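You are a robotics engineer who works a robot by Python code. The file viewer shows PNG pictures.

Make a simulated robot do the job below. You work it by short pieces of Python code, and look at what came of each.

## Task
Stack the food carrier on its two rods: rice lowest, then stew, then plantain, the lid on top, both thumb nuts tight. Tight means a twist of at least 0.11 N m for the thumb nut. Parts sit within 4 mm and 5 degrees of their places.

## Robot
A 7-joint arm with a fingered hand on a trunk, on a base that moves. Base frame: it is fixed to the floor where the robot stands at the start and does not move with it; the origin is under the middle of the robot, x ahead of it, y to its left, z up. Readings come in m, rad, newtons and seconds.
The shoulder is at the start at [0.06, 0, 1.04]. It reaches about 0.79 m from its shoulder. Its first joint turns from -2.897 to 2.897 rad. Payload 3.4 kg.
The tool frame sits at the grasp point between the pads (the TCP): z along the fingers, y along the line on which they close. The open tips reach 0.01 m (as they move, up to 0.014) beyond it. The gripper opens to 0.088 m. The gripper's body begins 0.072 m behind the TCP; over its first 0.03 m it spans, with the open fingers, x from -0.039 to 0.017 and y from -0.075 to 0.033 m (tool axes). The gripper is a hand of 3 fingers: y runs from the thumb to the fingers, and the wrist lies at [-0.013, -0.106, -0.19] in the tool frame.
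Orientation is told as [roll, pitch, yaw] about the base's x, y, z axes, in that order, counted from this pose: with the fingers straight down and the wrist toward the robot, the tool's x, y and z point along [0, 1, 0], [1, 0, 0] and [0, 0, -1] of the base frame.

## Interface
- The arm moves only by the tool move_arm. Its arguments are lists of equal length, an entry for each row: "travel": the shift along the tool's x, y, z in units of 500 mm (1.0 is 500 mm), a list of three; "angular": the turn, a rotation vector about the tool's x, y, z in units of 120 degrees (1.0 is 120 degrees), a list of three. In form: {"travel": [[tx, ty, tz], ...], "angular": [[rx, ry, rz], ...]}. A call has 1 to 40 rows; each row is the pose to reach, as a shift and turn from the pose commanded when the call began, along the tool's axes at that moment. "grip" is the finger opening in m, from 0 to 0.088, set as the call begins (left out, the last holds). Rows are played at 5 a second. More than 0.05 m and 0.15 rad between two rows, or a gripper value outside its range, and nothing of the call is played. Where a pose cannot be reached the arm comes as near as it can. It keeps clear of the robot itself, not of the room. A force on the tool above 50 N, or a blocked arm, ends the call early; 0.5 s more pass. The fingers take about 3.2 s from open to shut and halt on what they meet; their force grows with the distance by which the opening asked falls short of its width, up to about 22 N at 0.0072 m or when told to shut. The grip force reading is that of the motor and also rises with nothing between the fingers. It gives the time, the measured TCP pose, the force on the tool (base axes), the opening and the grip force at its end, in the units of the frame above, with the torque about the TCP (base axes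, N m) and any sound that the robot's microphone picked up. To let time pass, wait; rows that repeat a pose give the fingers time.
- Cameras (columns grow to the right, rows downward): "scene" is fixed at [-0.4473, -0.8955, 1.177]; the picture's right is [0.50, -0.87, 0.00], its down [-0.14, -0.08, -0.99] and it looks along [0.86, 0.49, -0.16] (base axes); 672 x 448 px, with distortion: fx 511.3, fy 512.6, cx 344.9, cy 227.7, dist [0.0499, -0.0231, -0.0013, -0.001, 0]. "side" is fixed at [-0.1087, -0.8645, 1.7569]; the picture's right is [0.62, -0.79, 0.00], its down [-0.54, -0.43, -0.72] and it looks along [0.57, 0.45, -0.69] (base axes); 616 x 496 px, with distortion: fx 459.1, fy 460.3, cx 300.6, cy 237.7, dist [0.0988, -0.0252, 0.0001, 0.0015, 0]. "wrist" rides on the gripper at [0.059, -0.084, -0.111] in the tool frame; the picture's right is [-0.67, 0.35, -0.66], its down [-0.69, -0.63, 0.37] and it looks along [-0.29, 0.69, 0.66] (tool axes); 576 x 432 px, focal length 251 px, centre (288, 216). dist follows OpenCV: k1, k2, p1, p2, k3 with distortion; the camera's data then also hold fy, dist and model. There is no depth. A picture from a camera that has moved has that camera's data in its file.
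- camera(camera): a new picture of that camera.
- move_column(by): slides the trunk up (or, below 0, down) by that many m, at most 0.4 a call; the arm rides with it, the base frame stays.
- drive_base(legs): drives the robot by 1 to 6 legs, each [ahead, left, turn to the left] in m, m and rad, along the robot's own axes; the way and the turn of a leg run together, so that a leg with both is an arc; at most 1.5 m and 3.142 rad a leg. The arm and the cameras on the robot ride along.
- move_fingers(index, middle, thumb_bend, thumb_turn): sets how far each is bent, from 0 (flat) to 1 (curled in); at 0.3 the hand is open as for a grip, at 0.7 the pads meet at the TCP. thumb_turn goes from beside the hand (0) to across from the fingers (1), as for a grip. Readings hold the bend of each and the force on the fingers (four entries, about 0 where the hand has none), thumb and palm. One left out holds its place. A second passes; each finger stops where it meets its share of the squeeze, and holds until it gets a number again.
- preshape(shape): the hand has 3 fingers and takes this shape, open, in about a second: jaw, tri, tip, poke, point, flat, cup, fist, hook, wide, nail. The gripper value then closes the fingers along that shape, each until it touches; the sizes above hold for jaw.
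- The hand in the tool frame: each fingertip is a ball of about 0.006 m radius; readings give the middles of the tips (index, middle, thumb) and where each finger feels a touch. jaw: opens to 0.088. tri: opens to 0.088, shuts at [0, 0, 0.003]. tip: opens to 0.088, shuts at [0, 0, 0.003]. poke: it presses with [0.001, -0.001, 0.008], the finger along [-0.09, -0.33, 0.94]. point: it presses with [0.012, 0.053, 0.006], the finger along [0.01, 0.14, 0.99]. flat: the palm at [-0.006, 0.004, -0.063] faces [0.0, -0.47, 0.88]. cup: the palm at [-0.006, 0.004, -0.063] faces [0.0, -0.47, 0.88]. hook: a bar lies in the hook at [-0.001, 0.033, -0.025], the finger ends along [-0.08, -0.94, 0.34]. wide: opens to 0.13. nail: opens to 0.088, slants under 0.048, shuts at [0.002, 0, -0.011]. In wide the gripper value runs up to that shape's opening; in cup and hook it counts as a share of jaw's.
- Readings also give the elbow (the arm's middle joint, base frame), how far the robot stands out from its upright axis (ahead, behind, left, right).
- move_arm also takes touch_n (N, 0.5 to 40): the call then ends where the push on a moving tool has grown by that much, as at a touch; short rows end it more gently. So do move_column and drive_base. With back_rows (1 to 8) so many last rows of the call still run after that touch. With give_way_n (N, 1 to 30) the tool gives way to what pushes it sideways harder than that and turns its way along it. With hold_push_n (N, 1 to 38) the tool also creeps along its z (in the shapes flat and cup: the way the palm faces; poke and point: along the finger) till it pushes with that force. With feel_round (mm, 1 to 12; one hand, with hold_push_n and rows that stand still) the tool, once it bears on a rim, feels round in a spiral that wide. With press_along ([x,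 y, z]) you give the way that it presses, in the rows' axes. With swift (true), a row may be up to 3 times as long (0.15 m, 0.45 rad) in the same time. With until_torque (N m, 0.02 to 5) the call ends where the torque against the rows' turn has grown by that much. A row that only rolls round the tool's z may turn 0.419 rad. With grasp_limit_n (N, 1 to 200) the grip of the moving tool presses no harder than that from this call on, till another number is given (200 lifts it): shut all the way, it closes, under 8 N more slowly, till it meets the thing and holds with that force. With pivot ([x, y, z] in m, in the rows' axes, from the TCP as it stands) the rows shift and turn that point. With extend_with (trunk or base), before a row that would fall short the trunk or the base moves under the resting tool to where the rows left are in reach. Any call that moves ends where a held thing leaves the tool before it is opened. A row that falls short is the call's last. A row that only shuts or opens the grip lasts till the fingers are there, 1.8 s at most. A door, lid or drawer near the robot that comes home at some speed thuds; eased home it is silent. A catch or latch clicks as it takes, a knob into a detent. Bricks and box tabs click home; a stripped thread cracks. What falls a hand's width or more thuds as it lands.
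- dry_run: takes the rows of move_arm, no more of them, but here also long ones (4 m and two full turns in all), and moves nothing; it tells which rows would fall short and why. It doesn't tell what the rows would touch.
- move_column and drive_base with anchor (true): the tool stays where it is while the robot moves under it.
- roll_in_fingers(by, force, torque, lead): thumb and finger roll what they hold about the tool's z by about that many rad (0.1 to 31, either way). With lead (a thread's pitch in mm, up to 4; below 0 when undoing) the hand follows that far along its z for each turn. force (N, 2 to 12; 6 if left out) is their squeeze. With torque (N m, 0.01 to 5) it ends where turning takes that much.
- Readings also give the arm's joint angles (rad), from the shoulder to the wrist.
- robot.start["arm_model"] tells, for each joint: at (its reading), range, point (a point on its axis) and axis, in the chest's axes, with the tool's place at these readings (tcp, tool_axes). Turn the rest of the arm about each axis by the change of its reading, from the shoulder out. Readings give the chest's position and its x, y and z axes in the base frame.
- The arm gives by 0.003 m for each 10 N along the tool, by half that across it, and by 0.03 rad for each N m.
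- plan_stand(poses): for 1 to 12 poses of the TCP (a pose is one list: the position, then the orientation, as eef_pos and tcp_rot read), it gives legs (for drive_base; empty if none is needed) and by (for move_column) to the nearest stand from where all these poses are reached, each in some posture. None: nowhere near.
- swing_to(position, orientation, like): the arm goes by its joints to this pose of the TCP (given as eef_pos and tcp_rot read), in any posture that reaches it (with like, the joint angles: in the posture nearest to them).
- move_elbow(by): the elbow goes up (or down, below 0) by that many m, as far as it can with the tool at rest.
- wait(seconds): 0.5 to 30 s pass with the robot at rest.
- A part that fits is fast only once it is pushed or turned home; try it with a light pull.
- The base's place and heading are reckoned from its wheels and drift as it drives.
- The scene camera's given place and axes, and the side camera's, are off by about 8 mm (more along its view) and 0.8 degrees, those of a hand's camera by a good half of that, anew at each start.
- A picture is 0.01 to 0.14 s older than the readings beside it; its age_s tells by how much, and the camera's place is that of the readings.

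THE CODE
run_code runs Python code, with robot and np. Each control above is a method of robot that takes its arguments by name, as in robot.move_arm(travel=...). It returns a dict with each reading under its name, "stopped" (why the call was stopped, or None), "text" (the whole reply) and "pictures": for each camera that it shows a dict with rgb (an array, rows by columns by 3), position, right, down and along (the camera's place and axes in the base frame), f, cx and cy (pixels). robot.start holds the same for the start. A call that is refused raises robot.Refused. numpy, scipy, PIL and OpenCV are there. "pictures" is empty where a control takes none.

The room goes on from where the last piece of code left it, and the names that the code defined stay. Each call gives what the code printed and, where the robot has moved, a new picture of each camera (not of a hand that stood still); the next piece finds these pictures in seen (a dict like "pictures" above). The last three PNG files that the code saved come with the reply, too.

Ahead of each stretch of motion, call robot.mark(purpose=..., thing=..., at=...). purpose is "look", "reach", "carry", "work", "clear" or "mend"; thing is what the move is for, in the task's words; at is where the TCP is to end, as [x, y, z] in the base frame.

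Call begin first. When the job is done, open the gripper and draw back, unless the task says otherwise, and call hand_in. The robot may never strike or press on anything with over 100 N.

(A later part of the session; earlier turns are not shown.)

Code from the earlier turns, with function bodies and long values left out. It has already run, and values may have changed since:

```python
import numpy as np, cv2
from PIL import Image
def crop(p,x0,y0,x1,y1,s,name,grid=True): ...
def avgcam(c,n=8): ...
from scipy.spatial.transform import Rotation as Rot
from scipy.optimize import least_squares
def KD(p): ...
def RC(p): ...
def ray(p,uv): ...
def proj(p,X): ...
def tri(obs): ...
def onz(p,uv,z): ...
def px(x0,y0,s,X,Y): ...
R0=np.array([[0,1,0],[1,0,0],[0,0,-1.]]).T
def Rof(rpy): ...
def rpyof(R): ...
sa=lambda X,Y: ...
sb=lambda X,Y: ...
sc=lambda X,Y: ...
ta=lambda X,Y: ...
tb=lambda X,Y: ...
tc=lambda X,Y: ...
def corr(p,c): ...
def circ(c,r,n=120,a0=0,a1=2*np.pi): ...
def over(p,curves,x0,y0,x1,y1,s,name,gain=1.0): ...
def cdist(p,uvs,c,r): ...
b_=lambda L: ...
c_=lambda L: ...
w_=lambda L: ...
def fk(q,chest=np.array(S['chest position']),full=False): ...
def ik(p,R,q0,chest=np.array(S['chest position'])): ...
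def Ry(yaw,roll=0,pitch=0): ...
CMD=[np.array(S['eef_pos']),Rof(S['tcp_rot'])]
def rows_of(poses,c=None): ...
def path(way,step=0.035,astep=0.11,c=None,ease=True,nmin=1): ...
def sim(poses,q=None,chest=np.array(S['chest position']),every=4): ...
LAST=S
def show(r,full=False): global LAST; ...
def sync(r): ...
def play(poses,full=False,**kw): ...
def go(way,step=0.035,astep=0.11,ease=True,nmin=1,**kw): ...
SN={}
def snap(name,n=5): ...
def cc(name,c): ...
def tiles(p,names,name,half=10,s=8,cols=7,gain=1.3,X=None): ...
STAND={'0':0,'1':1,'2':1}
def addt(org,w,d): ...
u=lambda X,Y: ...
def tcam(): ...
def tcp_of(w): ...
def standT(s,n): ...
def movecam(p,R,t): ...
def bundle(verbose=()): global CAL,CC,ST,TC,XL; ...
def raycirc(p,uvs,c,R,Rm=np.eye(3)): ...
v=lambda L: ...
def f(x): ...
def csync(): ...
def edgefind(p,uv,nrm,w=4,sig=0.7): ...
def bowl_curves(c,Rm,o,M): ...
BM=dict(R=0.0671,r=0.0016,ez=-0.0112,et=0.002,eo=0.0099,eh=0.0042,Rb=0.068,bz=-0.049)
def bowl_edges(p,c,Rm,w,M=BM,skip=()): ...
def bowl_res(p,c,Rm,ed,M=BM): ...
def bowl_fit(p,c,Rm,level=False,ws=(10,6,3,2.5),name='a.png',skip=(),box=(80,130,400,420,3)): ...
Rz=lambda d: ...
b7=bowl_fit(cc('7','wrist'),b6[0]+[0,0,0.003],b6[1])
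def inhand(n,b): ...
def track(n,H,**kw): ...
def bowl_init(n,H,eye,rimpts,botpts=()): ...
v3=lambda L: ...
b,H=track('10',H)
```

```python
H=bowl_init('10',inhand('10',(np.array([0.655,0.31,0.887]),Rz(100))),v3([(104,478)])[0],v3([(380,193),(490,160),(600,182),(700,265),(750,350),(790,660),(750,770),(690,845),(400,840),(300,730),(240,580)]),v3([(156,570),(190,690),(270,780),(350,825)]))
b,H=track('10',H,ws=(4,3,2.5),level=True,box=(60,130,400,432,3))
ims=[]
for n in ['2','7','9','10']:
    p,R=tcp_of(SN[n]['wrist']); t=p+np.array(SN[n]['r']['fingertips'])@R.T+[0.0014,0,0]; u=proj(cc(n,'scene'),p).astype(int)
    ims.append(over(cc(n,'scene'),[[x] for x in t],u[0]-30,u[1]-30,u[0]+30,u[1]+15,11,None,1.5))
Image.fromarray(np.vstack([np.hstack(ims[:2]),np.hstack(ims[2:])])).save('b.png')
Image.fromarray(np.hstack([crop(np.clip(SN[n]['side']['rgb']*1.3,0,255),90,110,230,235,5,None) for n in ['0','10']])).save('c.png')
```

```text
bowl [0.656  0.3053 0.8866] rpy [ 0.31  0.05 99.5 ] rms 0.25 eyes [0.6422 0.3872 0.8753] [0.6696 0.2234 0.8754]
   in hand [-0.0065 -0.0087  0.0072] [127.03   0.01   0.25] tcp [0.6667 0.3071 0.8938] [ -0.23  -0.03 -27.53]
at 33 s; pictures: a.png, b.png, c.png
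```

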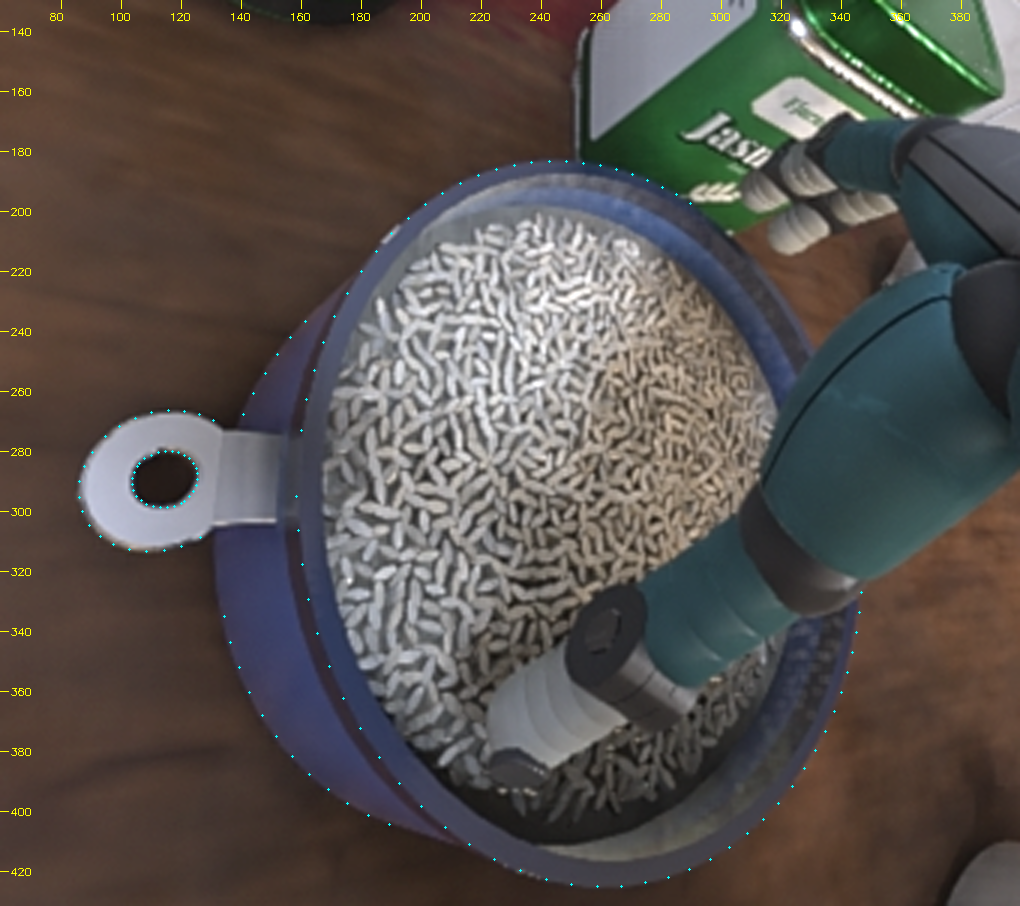

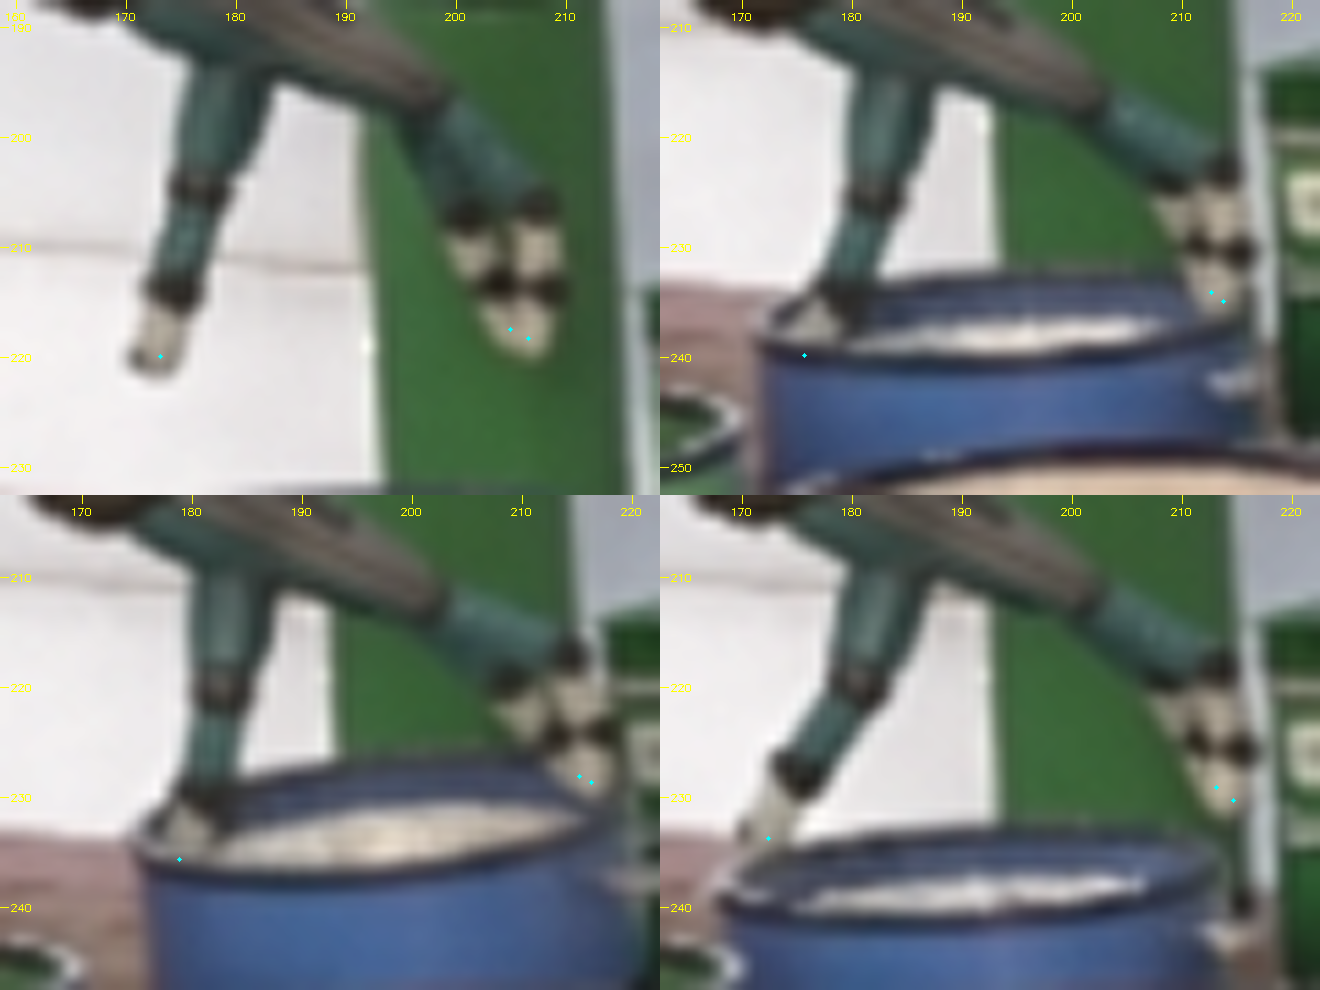

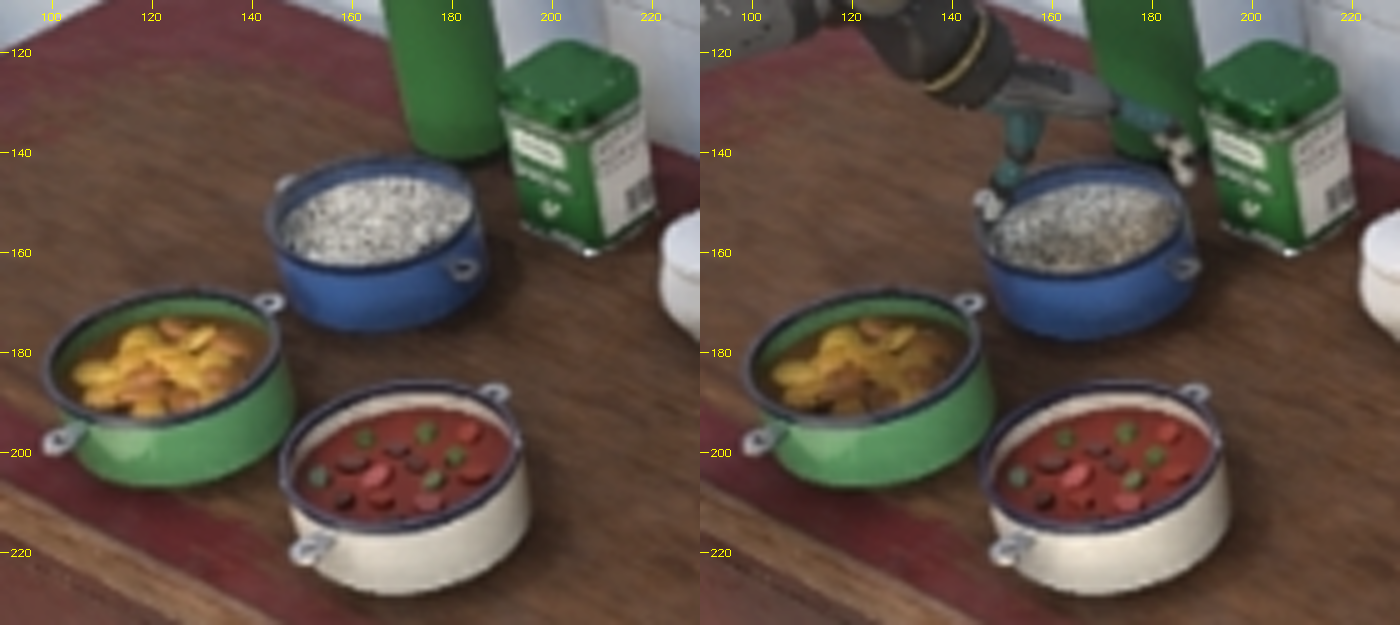

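```python
def Rt(yaw,ax=0,ay=0): return Ry(yaw)@Rot.from_euler('xy',[ax,ay],degrees=True).as_matrix()
def fuse(k=0.5):
    p,R=tcp_of(robot.camera(camera='wrist')['pictures']['wrist'])
    p=(p+LAST['eef_pos'])/2; R=Rot.from_matrix([R,Rof(LAST['tcp_rot'])]).mean().as_matrix()
    dv=Rot.from_matrix(R@CMD[1].T).as_rotvec(); print('   fuse d',((p-CMD[0])*1000).round(1),np.degrees(dv).round(2))
    CMD[0]=CMD[0]+k*(p-CMD[0]); CMD[1]=Rot.from_rotvec(k*dv).as_matrix()@CMD[1]
fuse(0.8)
bc=CMD[0]+CMD[1]@H[0]; print('bowl in cmd frame',bc)
R=Rt(-20.5,2.5); tgt=bc-R@np.array([-0.001,-0.001,0])+[0,0,0.012]
robot.mark(purpose='mend',thing='rice bowl',at=[float(tgt[0]),float(tgt[1]),0.878])
go([(tgt,R)],step=0.006,astep=0.05,grip=0.098,full=True)
snap('11');STAND['11']=1
b,H=track('11',inhand('11',b),level=True,box=(60,130,400,432,3))
```

```text
fuse d [-1.  -1.2 -1.8] [-0.24  0.04 -0.49]
bowl in cmd frame [0.6551 0.3063 0.8871]
clock: 34.9
eef_pos: [0.656, 0.3075, 0.8991]
tcp_rot: [-0.001, 0.046, -0.361]
ft_force: [0.6, 0.3, -0.4]
wrist_torque: [0.0, -0.02, -0.01]
gripper_width: 0.0992
gripper_force: 0.1
shape: wide
bend: [0.29, 0.28, 0.13, 0.98]
finger forces: [0.0, 0.0, 0.1, 0.0, 0.1, 0.0]
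fingertips: [[0.0049, 0.053, 0.0007], [-0.0092, 0.0541, 0.0007], [0.0001, -0.0548, -0.0009]]
joint angles: [2.107, -1.155, 1.974, 1.18, 0.763, 0.84, 0.475]
elbow: [0.2513, 0.3012, 1.1336]
joints allow a turn about the tool's z of: [0.524, -1.745]
trunk travel left (down, up): [-0.513, 0.077]
robot x, y, heading: [0.0387, 0.1079, 0.002]
stands out: [0.68, 0.272, 0.308, 0.266]
chest position: [0.0393, 0.1098, 1.0382]
chest axes: [[1.0, -0.0001, 0.0], [0.0001, 1.0, -0.0011], [0.0, 0.0011, 1.0]]
bowl [0.6568 0.3076 0.8876] rpy [ 0.31  0.05 99.63] rms 0.23 eyes [0.6428 0.3894 0.8764] [0.6706 0.2257 0.8765]
   in hand [-0.0012 -0.0002  0.0122] [120.29  -0.23  -2.38] tcp [0.6579 0.3084 0.8998] [  0.03   2.62 -20.65]
at 35 s; pictures: scene, wrist, side, a.png
```

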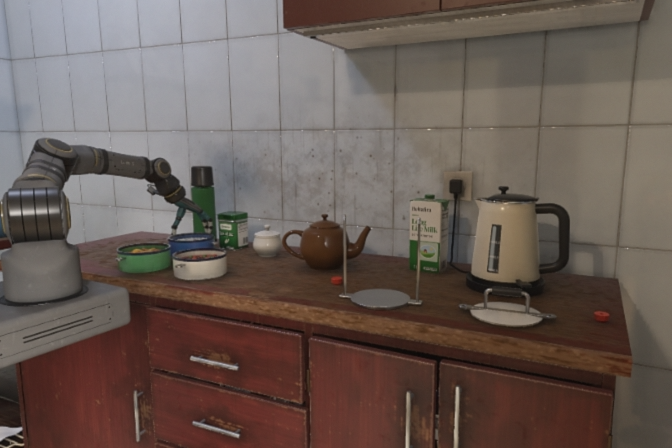

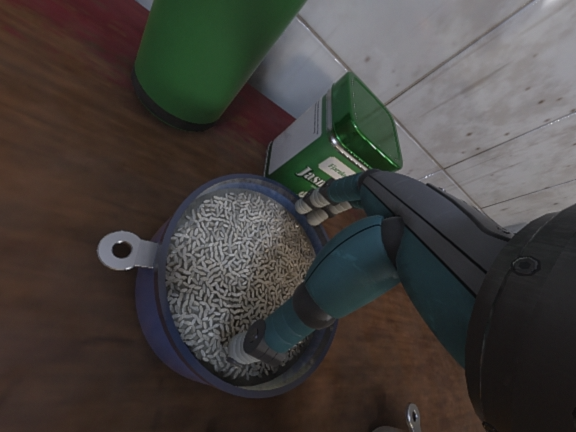

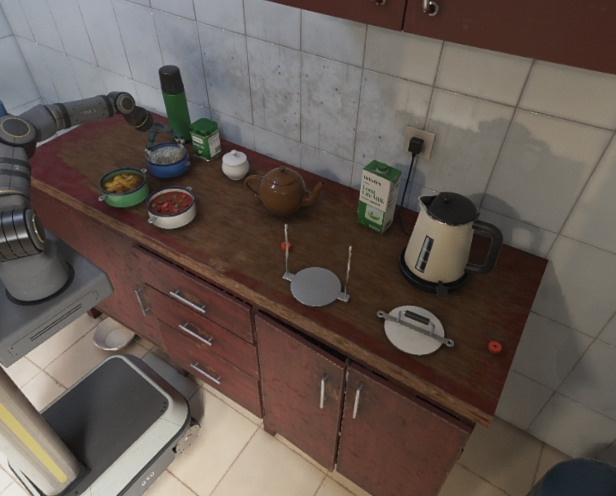

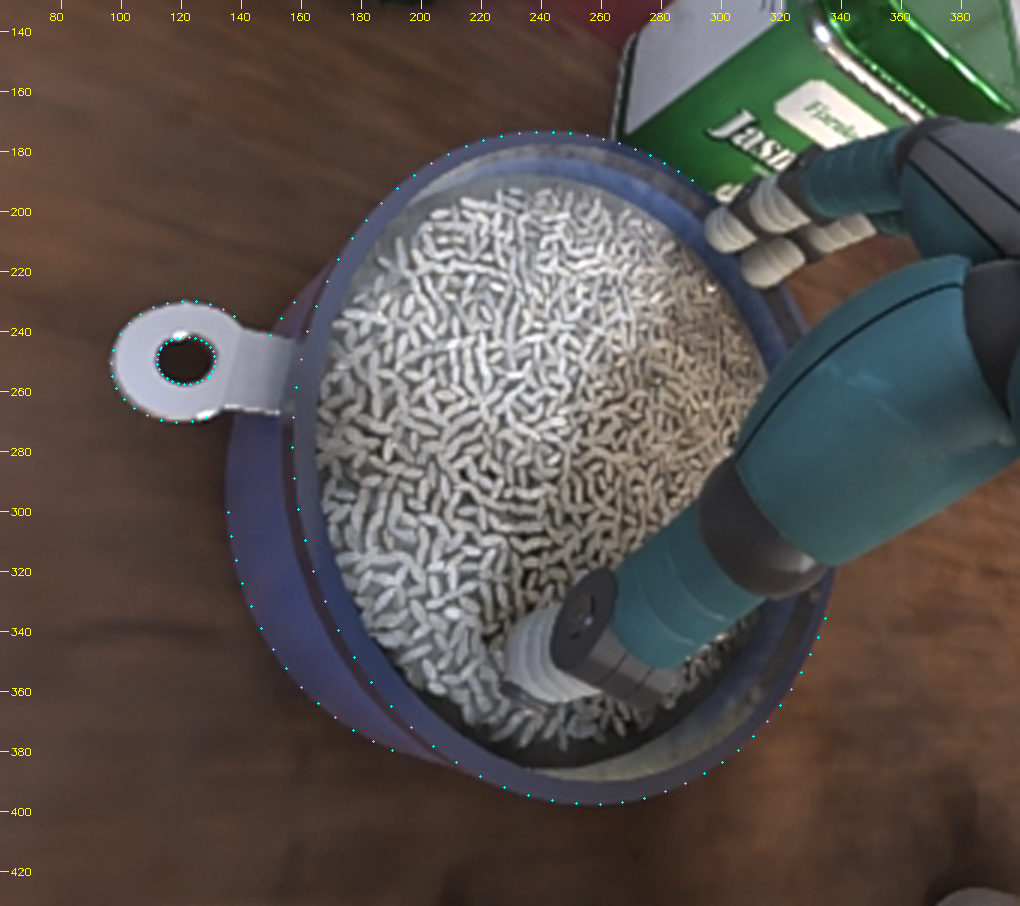

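```python
R=CMD[1]
go([(CMD[0]-[0,0,0.0182],R)],step=0.005,touch_n=3)
if not LAST['stopped']:
    p=CMD[0].copy(); yy=R[:,1]*[1,1,0]
    play([(p-[0,0,0.0022],R),(p-[0,0,0.004]-yy*0.001,R),(p-[0,0,0.005]-yy*0.003,R),(p-[0,0,0.005]-yy*0.003,R)],grip=0.113,full=True)
snap('12');STAND['12']=1
b,H=track('12',inhand('12',b),box=(60,130,400,432,3))
def hview(n,name='b.png'):
    p,R=tcp_of(SN[n]['wrist']); T=standT(ST[min(STAND[n],len(ST)-1)],n); t=(p+np.array(SN[n]['r']['fingertips'])@R.T)@T[0].T+T[1]; u=proj(cc(n,'scene'),p).astype(int)
    over(cc(n,'scene'),[[x] for x in t],u[0]-45,u[1]-35,u[0]+45,u[1]+35,10,name,1.5)
def depth(H): return ((H[0]-np.array(LAST['fingertips']))@H[1][:,2]*1000).round(1)
hview('12');print(depth(H))
```

```text
t 36.5 stop None pos [0.655, 0.3065, 0.8822] rot [  0.06   2.58 -20.63] F [-0.7, -0.4, 2.2] T [-0.07, -0.1, -0.02] w 0.0983 0.1 ff [0.0, 2.2, 0.1, 0.0, 0.0, 0.0]
   cmd [0.6564 0.3069 0.8808] [  0.    2.5 -20.5] q [2.107, -1.183, 1.99, 1.19, 0.777, 0.805, 0.478]
clock: 37.9
eef_pos: [0.6528, 0.3085, 0.8771]
tcp_rot: [0.002, 0.039, -0.362]
ft_force: [-0.7, 0.6, 3.5]
wrist_torque: [-0.1, -0.15, -0.02]
gripper_width: 0.1098
gripper_force: 0.0
shape: wide
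bend: [0.3, 0.25, 0.06, 1.0]
finger forces: [0.2, 2.7, 0.1, 0.0, 0.0, 0.0]
fingertips: [[0.0059, 0.0529, -0.0024], [-0.0104, 0.0582, -0.0035], [-0.0007, -0.051, 0.0004]]
touch: [-, [-0.0109, 0.068, -0.0132], -]
joint angles: [2.094, -1.189, 1.991, 1.208, 0.778, 0.789, 0.482]
elbow: [0.2492, 0.3054, 1.122]
joints allow a turn about the tool's z of: [0.698, -1.745]
trunk travel left (down, up): [-0.513, 0.077]
robot x, y, heading: [0.0387, 0.1079, 0.002]
stands out: [0.68, 0.272, 0.31, 0.266]
chest position: [0.0389, 0.1098, 1.0382]
chest axes: [[1.0, -0.0001, 0.0004], [0.0001, 1.0, -0.0012], [-0.0004, 0.0012, 1.0]]
bowl [0.657  0.3047 0.8863] rpy [ 0.02 -0.53 99.87] rms 0.16 eyes [0.6427 0.3865 0.8759] [0.6712 0.223  0.8744]
   in hand [-0.0019  0.0036 -0.0097] [120.55   0.52  -2.02] tcp [0.6539 0.3079 0.8768] [ -0.07   2.3  -20.68]
[9.1 8.1 8.2]
at 38 s; pictures: scene, wrist, side, a.png, b.png
```

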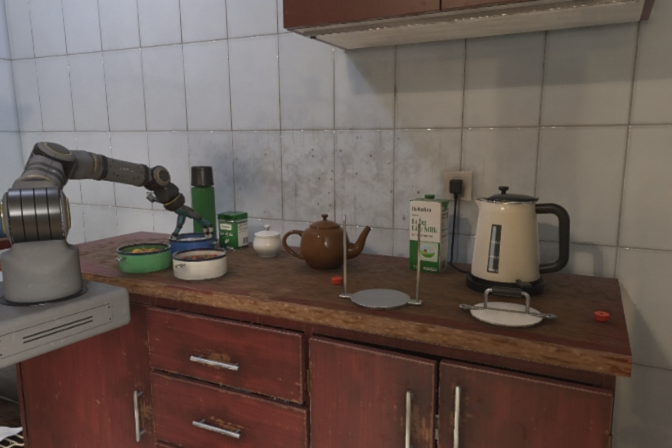

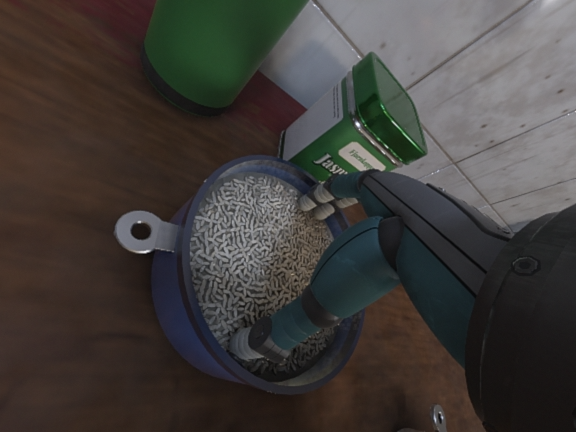

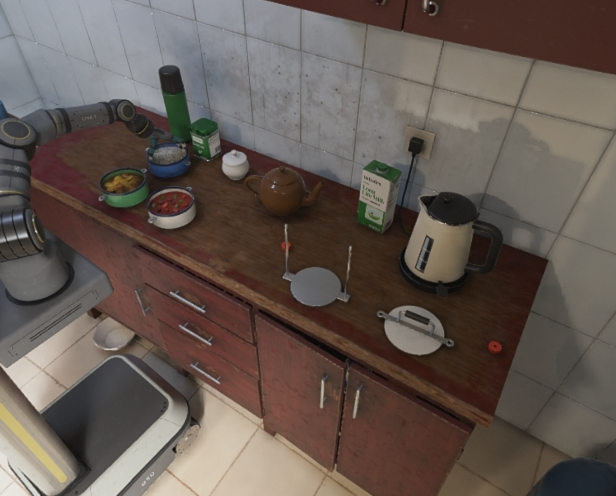

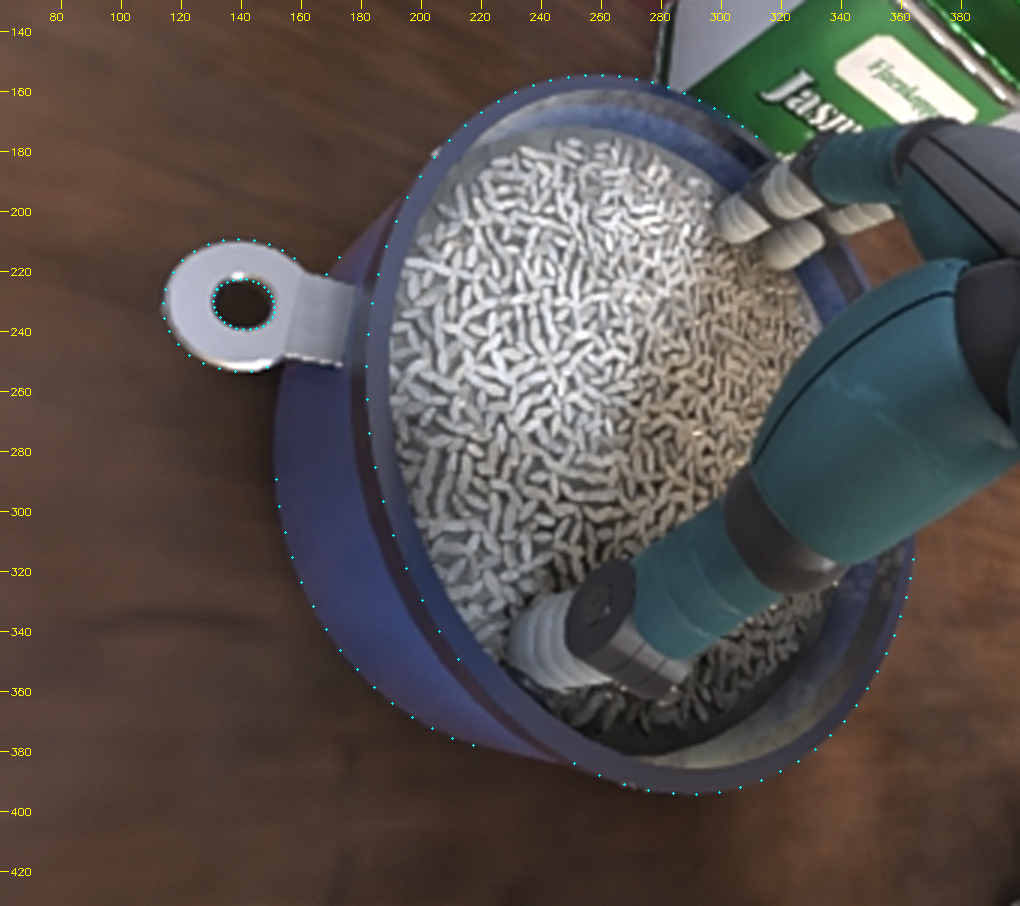

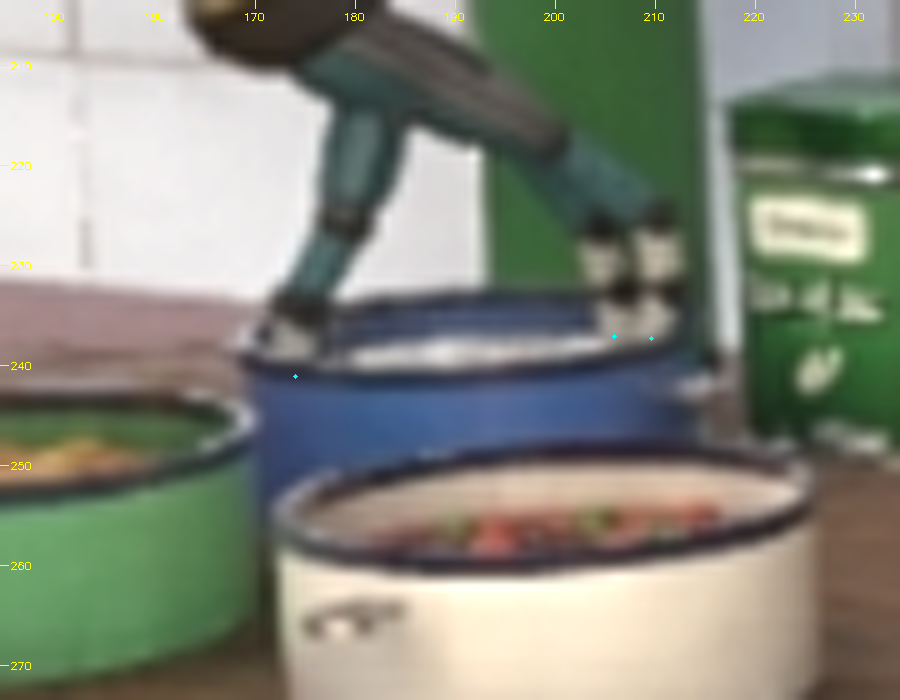

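```python
p=CMD[0].copy(); yy=CMD[1][:,1]*[1,1,0]
fr=[0.15,0.35,0.55,0.7,0.82,0.92,1,1]
play([(p+f*(np.array([0,0,-0.003])-yy*0.007),Rt(-20.5,2.5+4*f)) for f in fr],grip=0.13,full=True)
snap('13');STAND['13']=1
b,H=track('13',inhand('13',b),box=(60,130,400,432,3))
hview('13');print(depth(H))
```

```text
clock: 40.2
eef_pos: [0.6467, 0.3096, 0.8756]
tcp_rot: [0.0, 0.093, -0.36]
ft_force: [-0.7, -0.8, 4.8]
wrist_torque: [-0.3, -0.53, -0.01]
gripper_width: 0.1259
gripper_force: 0.1
shape: wide
bend: [0.14, 0.18, 0.32, 1.0]
finger forces: [9.9, 34.4, 0.0, 0.0, 43.5, 0.0]
fingertips: [[0.0041, 0.069, -0.0118], [-0.0091, 0.0672, -0.0088], [-0.0045, -0.0479, 0.0]]
touch: [[0.007, 0.0736, -0.0145], [-0.009, 0.0741, -0.0192], [-0.0003, -0.0554, 0.0024]]
joint angles: [2.117, -1.175, 2.012, 1.189, 0.785, 0.84, 0.463]
elbow: [0.2538, 0.3025, 1.127]
joints allow a turn about the tool's z of: [0.524, -1.745]
trunk travel left (down, up): [-0.513, 0.077]
robot x, y, heading: [0.0387, 0.1079, 0.002]
stands out: [0.683, 0.272, 0.309, 0.266]
chest position: [0.0388, 0.1096, 1.0382]
chest axes: [[1.0, -0.0001, 0.0005], [0.0001, 1.0, -0.0009], [-0.0005, 0.0009, 1.0]]
bowl [0.6566 0.3042 0.8883] rpy [  1.    -1.2  102.35] rms 0.12 eyes [0.6386 0.3855 0.8788] [0.6741 0.2234 0.8753]
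   in hand [-0.0034  0.0092 -0.0131] [123.01   0.49  -4.03] tcp [0.6481 0.3111 0.8761] [ -0.02   5.52 -20.65]
[5.6 8.3 9. ]
at 40 s; pictures: scene, wrist, side, a.png, b.png
```

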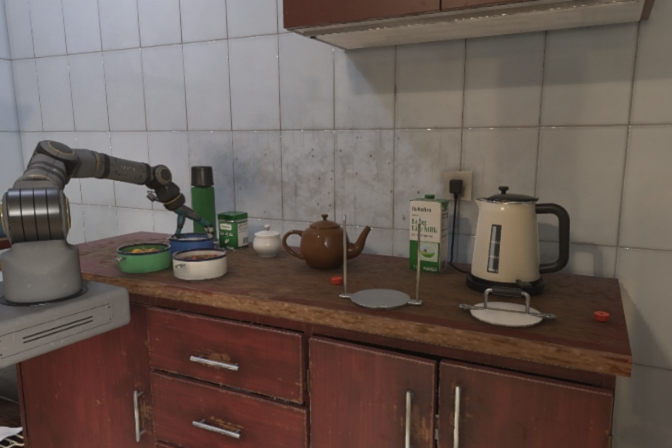

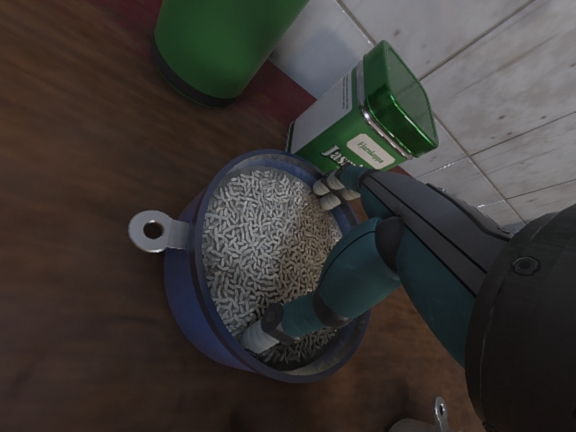

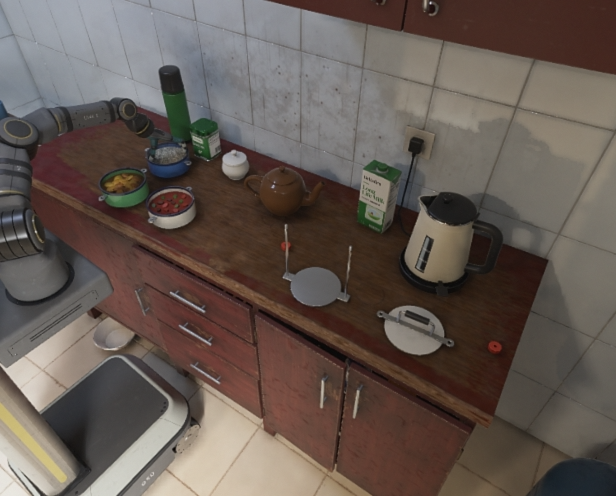

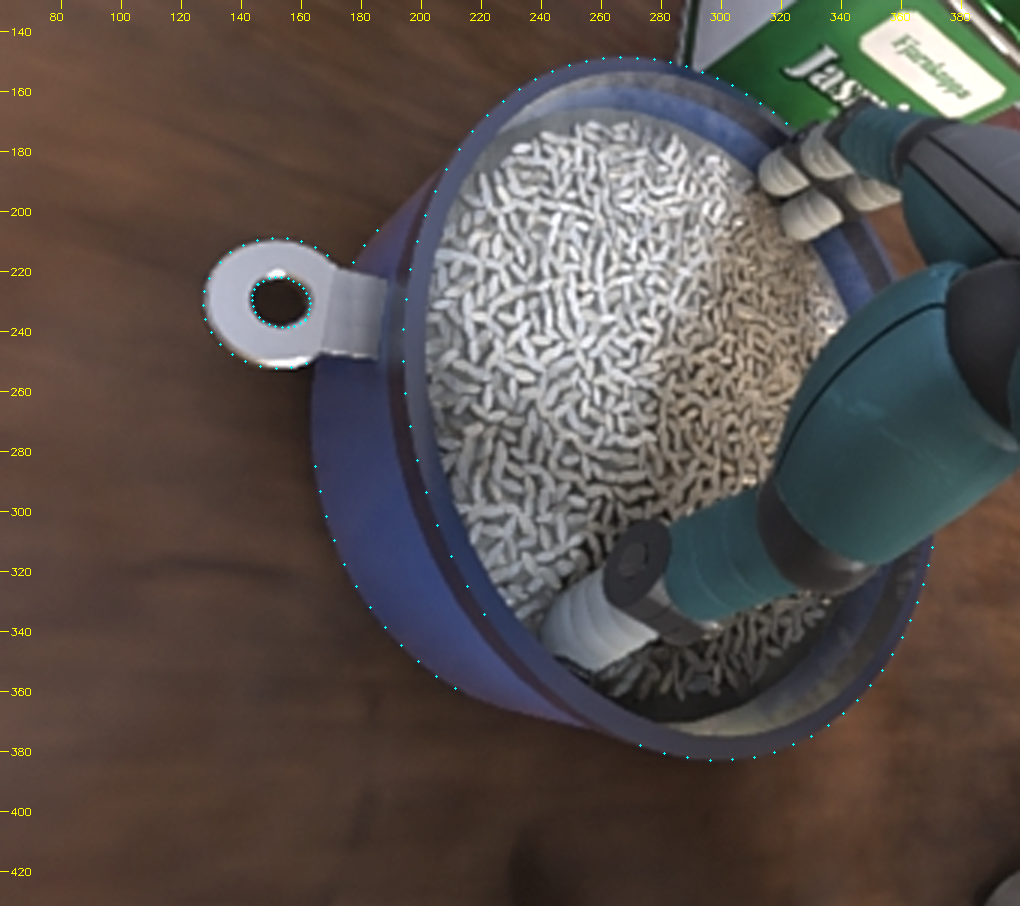

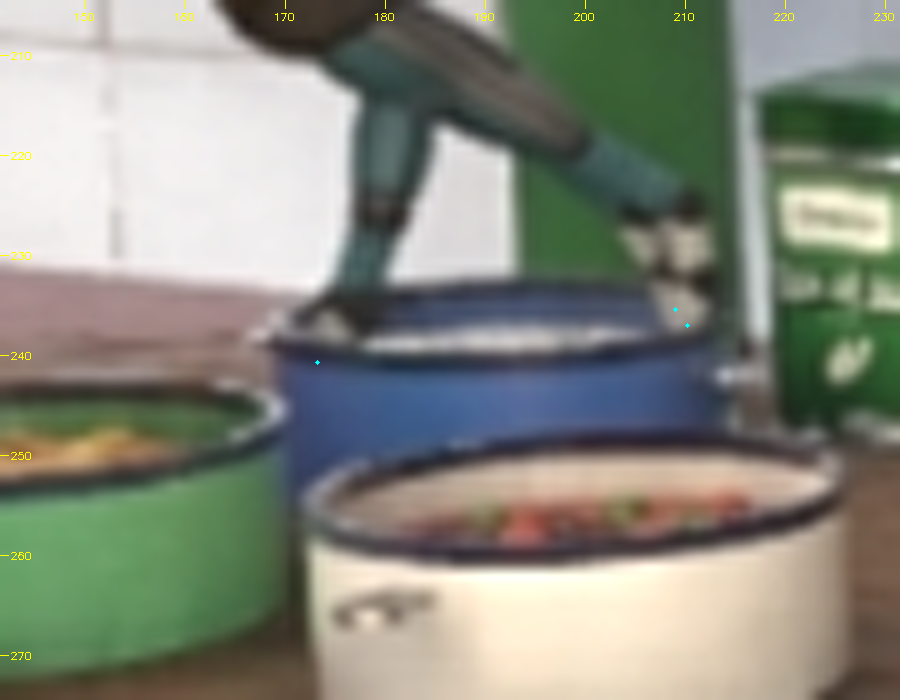

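```python
robot.mark(purpose='carry',thing='rice bowl',at=[0.525,-0.409,0.878])
go([(CMD[0]+[0,0,0.008],Rt(-20.5,5.5))],step=0.004,full=False);print(LAST['fingertips'])
def chk(n,H,st=None,**kw):
    snap(n,3);STAND[n]=CUR if st is None else st
    b,H=track(n,H,box=(60,130,400,432,3),**kw); print('   depth',depth(H)); return b,H
CUR=1
b,H=chk('14',H)
show(robot.wait(seconds=3),True)
b,H=chk('15',H);hview('15')
```

```text
t 41.8 stop None pos [0.6457, 0.3114, 0.8786] rot [  0.06   6.02 -20.4 ] F [0.4, -0.8, -3.7] T [-0.02, 0.02, -0.01] w 0.126 0.0 ff [12.5, 27.7, 0.0, 0.0, 40.6, 0.0]
   cmd [0.6471 0.3104 0.8808] [  0.    5.5 -20.5] q [2.119, -1.166, 2.011, 1.183, 0.784, 0.853, 0.457]
[[0.0049, 0.0697, -0.0121], [-0.0087, 0.069, -0.0102], [-0.0075, -0.0471, 0.0002]]
bowl [0.6576 0.302  0.891 ] rpy [  0.79  -3.76 104.74] rms 0.13 eyes [0.6362 0.3827 0.8853] [0.6784 0.2225 0.8744]
   in hand [-0.0048  0.0103 -0.0122] [125.14   2.62  -3.2 ] tcp [0.6485 0.3105 0.88  ] [  0.     6.01 -20.31]
   depth [3.8 5.1 9. ]
clock: 44.8
eef_pos: [0.6468, 0.3107, 0.8797]
tcp_rot: [0.0, 0.099, -0.354]
ft_force: [0.3, 0.3, -3.4]
mean force: [0.02, 0.2, -3.34]
wrist_torque: [0.0, -0.01, -0.02]
gripper_width: 0.1258
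gripper_force: 0.0
shape: wide
bend: [0.14, 0.16, 0.32, 1.0]
finger forces: [15.3, 24.9, 0.0, 0.0, 41.2, 0.1]
fingertips: [[0.0049, 0.0697, -0.0121], [-0.0102, 0.0693, -0.0099], [-0.0066, -0.0469, 0.0002]]
touch: [[0.0061, 0.0758, -0.0105], [-0.0088, 0.0743, -0.0144], [-0.0043, -0.0544, 0.0029]]
joint angles: [2.117, -1.164, 2.009, 1.189, 0.784, 0.85, 0.456]
elbow: [0.2537, 0.3014, 1.1297]
trunk travel left (down, up): [-0.513, 0.077]
robot x, y, heading: [0.0387, 0.1079, 0.002]
stands out: [0.683, 0.272, 0.309, 0.266]
chest position: [0.0397, 0.1099, 1.0382]
chest axes: [[1.0, -0.0001, -0.0003], [0.0001, 1.0, -0.0012], [0.0003, 0.0012, 1.0]]
bowl [0.6572 0.3008 0.8903] rpy [  1.87  -3.1  104.43] rms 0.16 eyes [0.636  0.3815 0.8836] [0.6773 0.221  0.8746]
   in hand [-0.0045  0.0103 -0.0113] [124.84   1.6   -2.44] tcp [0.6481 0.3089 0.8801] [ -0.12   5.74 -20.32]
   depth [2.  3.8 9. ]
at 45 s; pictures: scene, wrist, side, a.png, b.png
```

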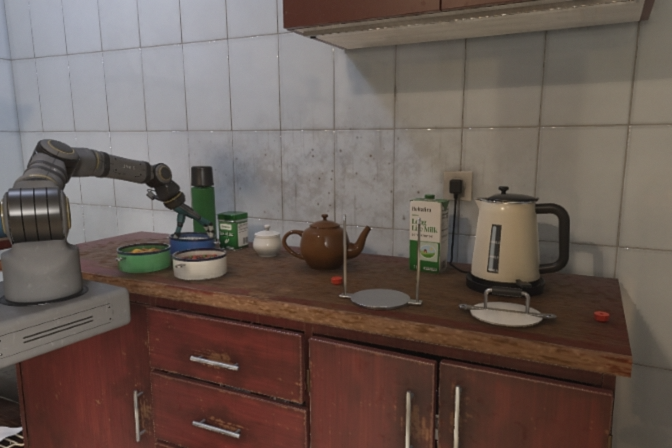

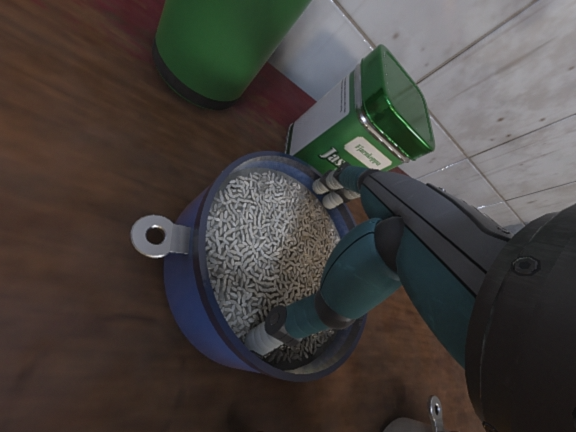

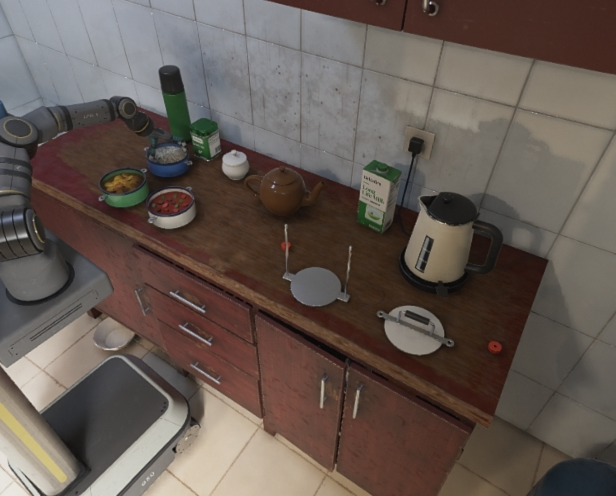

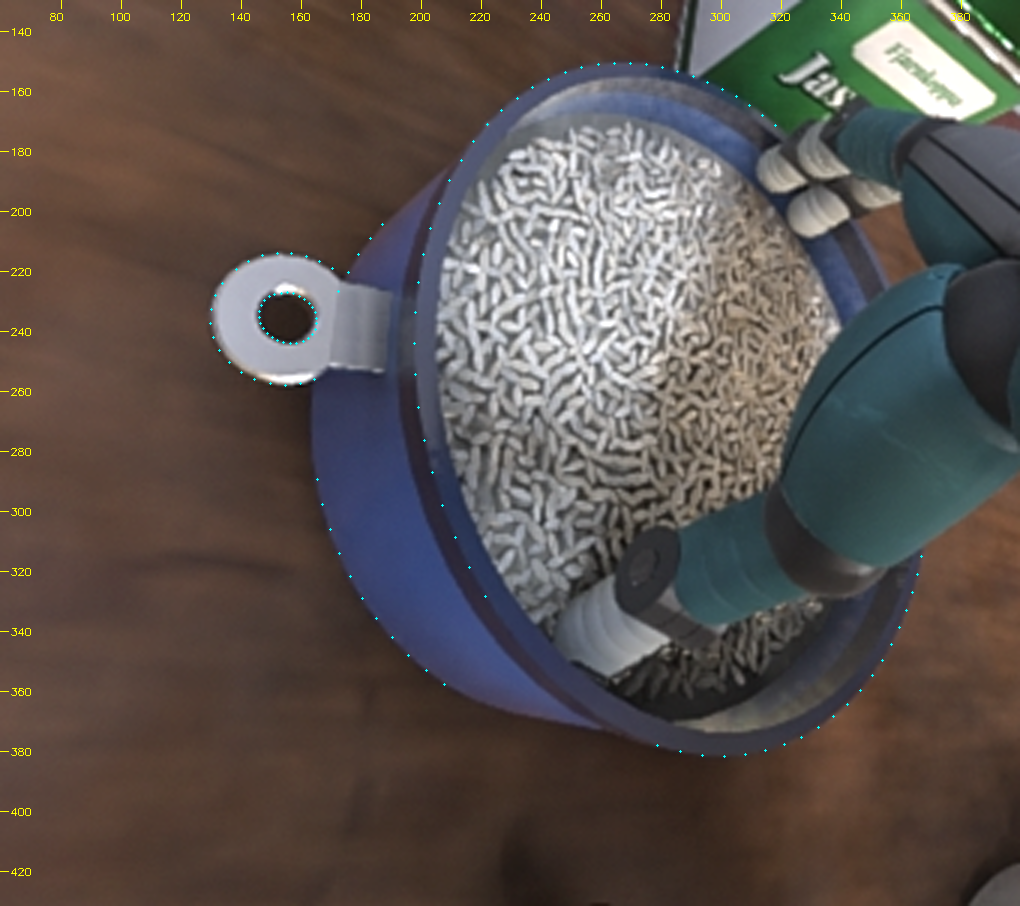

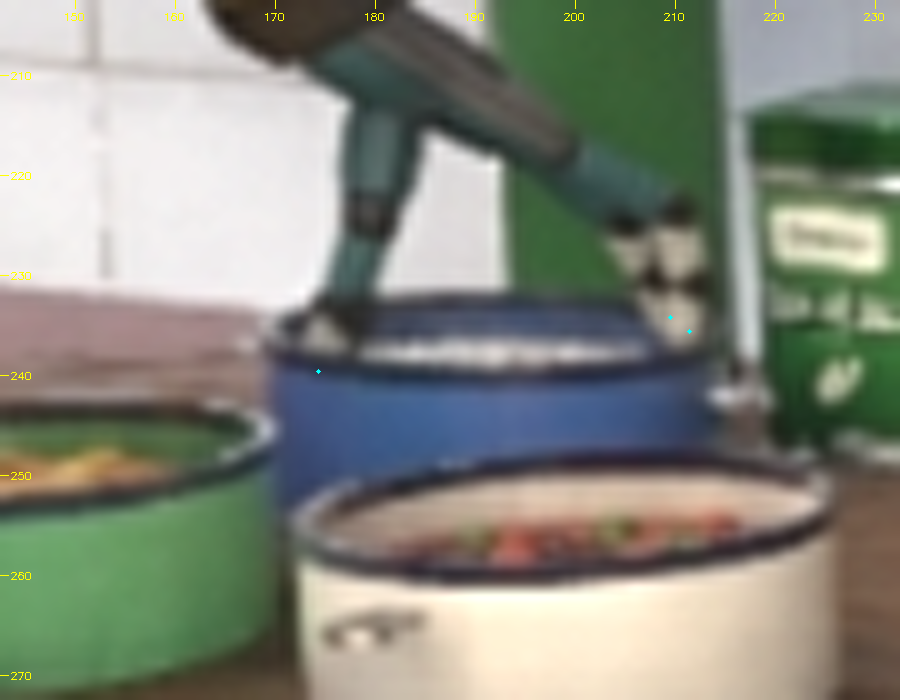

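```python
robot.mark(purpose='mend',thing='rice bowl',at=list(map(float,CMD[0])))
show(robot.move_fingers(index=0.15,middle=0.18),True)
b,H=chk('16',H);hview('16')
```

```text
clock: 46.3
eef_pos: [0.6454, 0.3109, 0.8805]
tcp_rot: [-0.001, 0.097, -0.354]
ft_force: [-1.5, 1.1, 0.8]
mean force: [-0.43, 0.34, 2.0]
wrist_torque: [0.0, -0.02, 0.0]
gripper_width: 0.1244
gripper_force: 0.5
shape: fingers
bend: [0.13, 0.17, 0.0, 0.92]
finger forces: [0.3, 1.0, 0.0, 0.0, 0.0, 0.1]
fingertips: [[0.0073, 0.068, -0.0078], [-0.0079, 0.0691, -0.0021], [0.0051, -0.0724, -0.0121]]
touch: [-, [-0.01, 0.0737, -0.0018], -]
joint angles: [2.114, -1.162, 2.007, 1.19, 0.782, 0.85, 0.457]
elbow: [0.2514, 0.3023, 1.1294]
trunk travel left (down, up): [-0.513, 0.077]
robot x, y, heading: [0.0386, 0.1079, 0.002]
stands out: [0.682, 0.272, 0.309, 0.266]
chest position: [0.0391, 0.1099, 1.0382]
chest axes: [[1.0, -0.0001, 0.0002], [0.0001, 1.0, -0.0012], [-0.0002, 0.0012, 1.0]]
bowl [0.6612 0.3028 0.888 ] rpy [ -0.4   -6.85 107.91] rms 0.56 eyes [0.6355 0.3825 0.8868] [0.6862 0.2257 0.867 ]
   in hand [-0.0032  0.014  -0.007 ] [128.37   5.67  -1.68] tcp [0.6486 0.3109 0.8824] [ -0.04   5.62 -20.3 ]
   depth [ 1.8  6.  -6.8]
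at 47 s; pictures: scene, wrist, side, a.png, b.png
```

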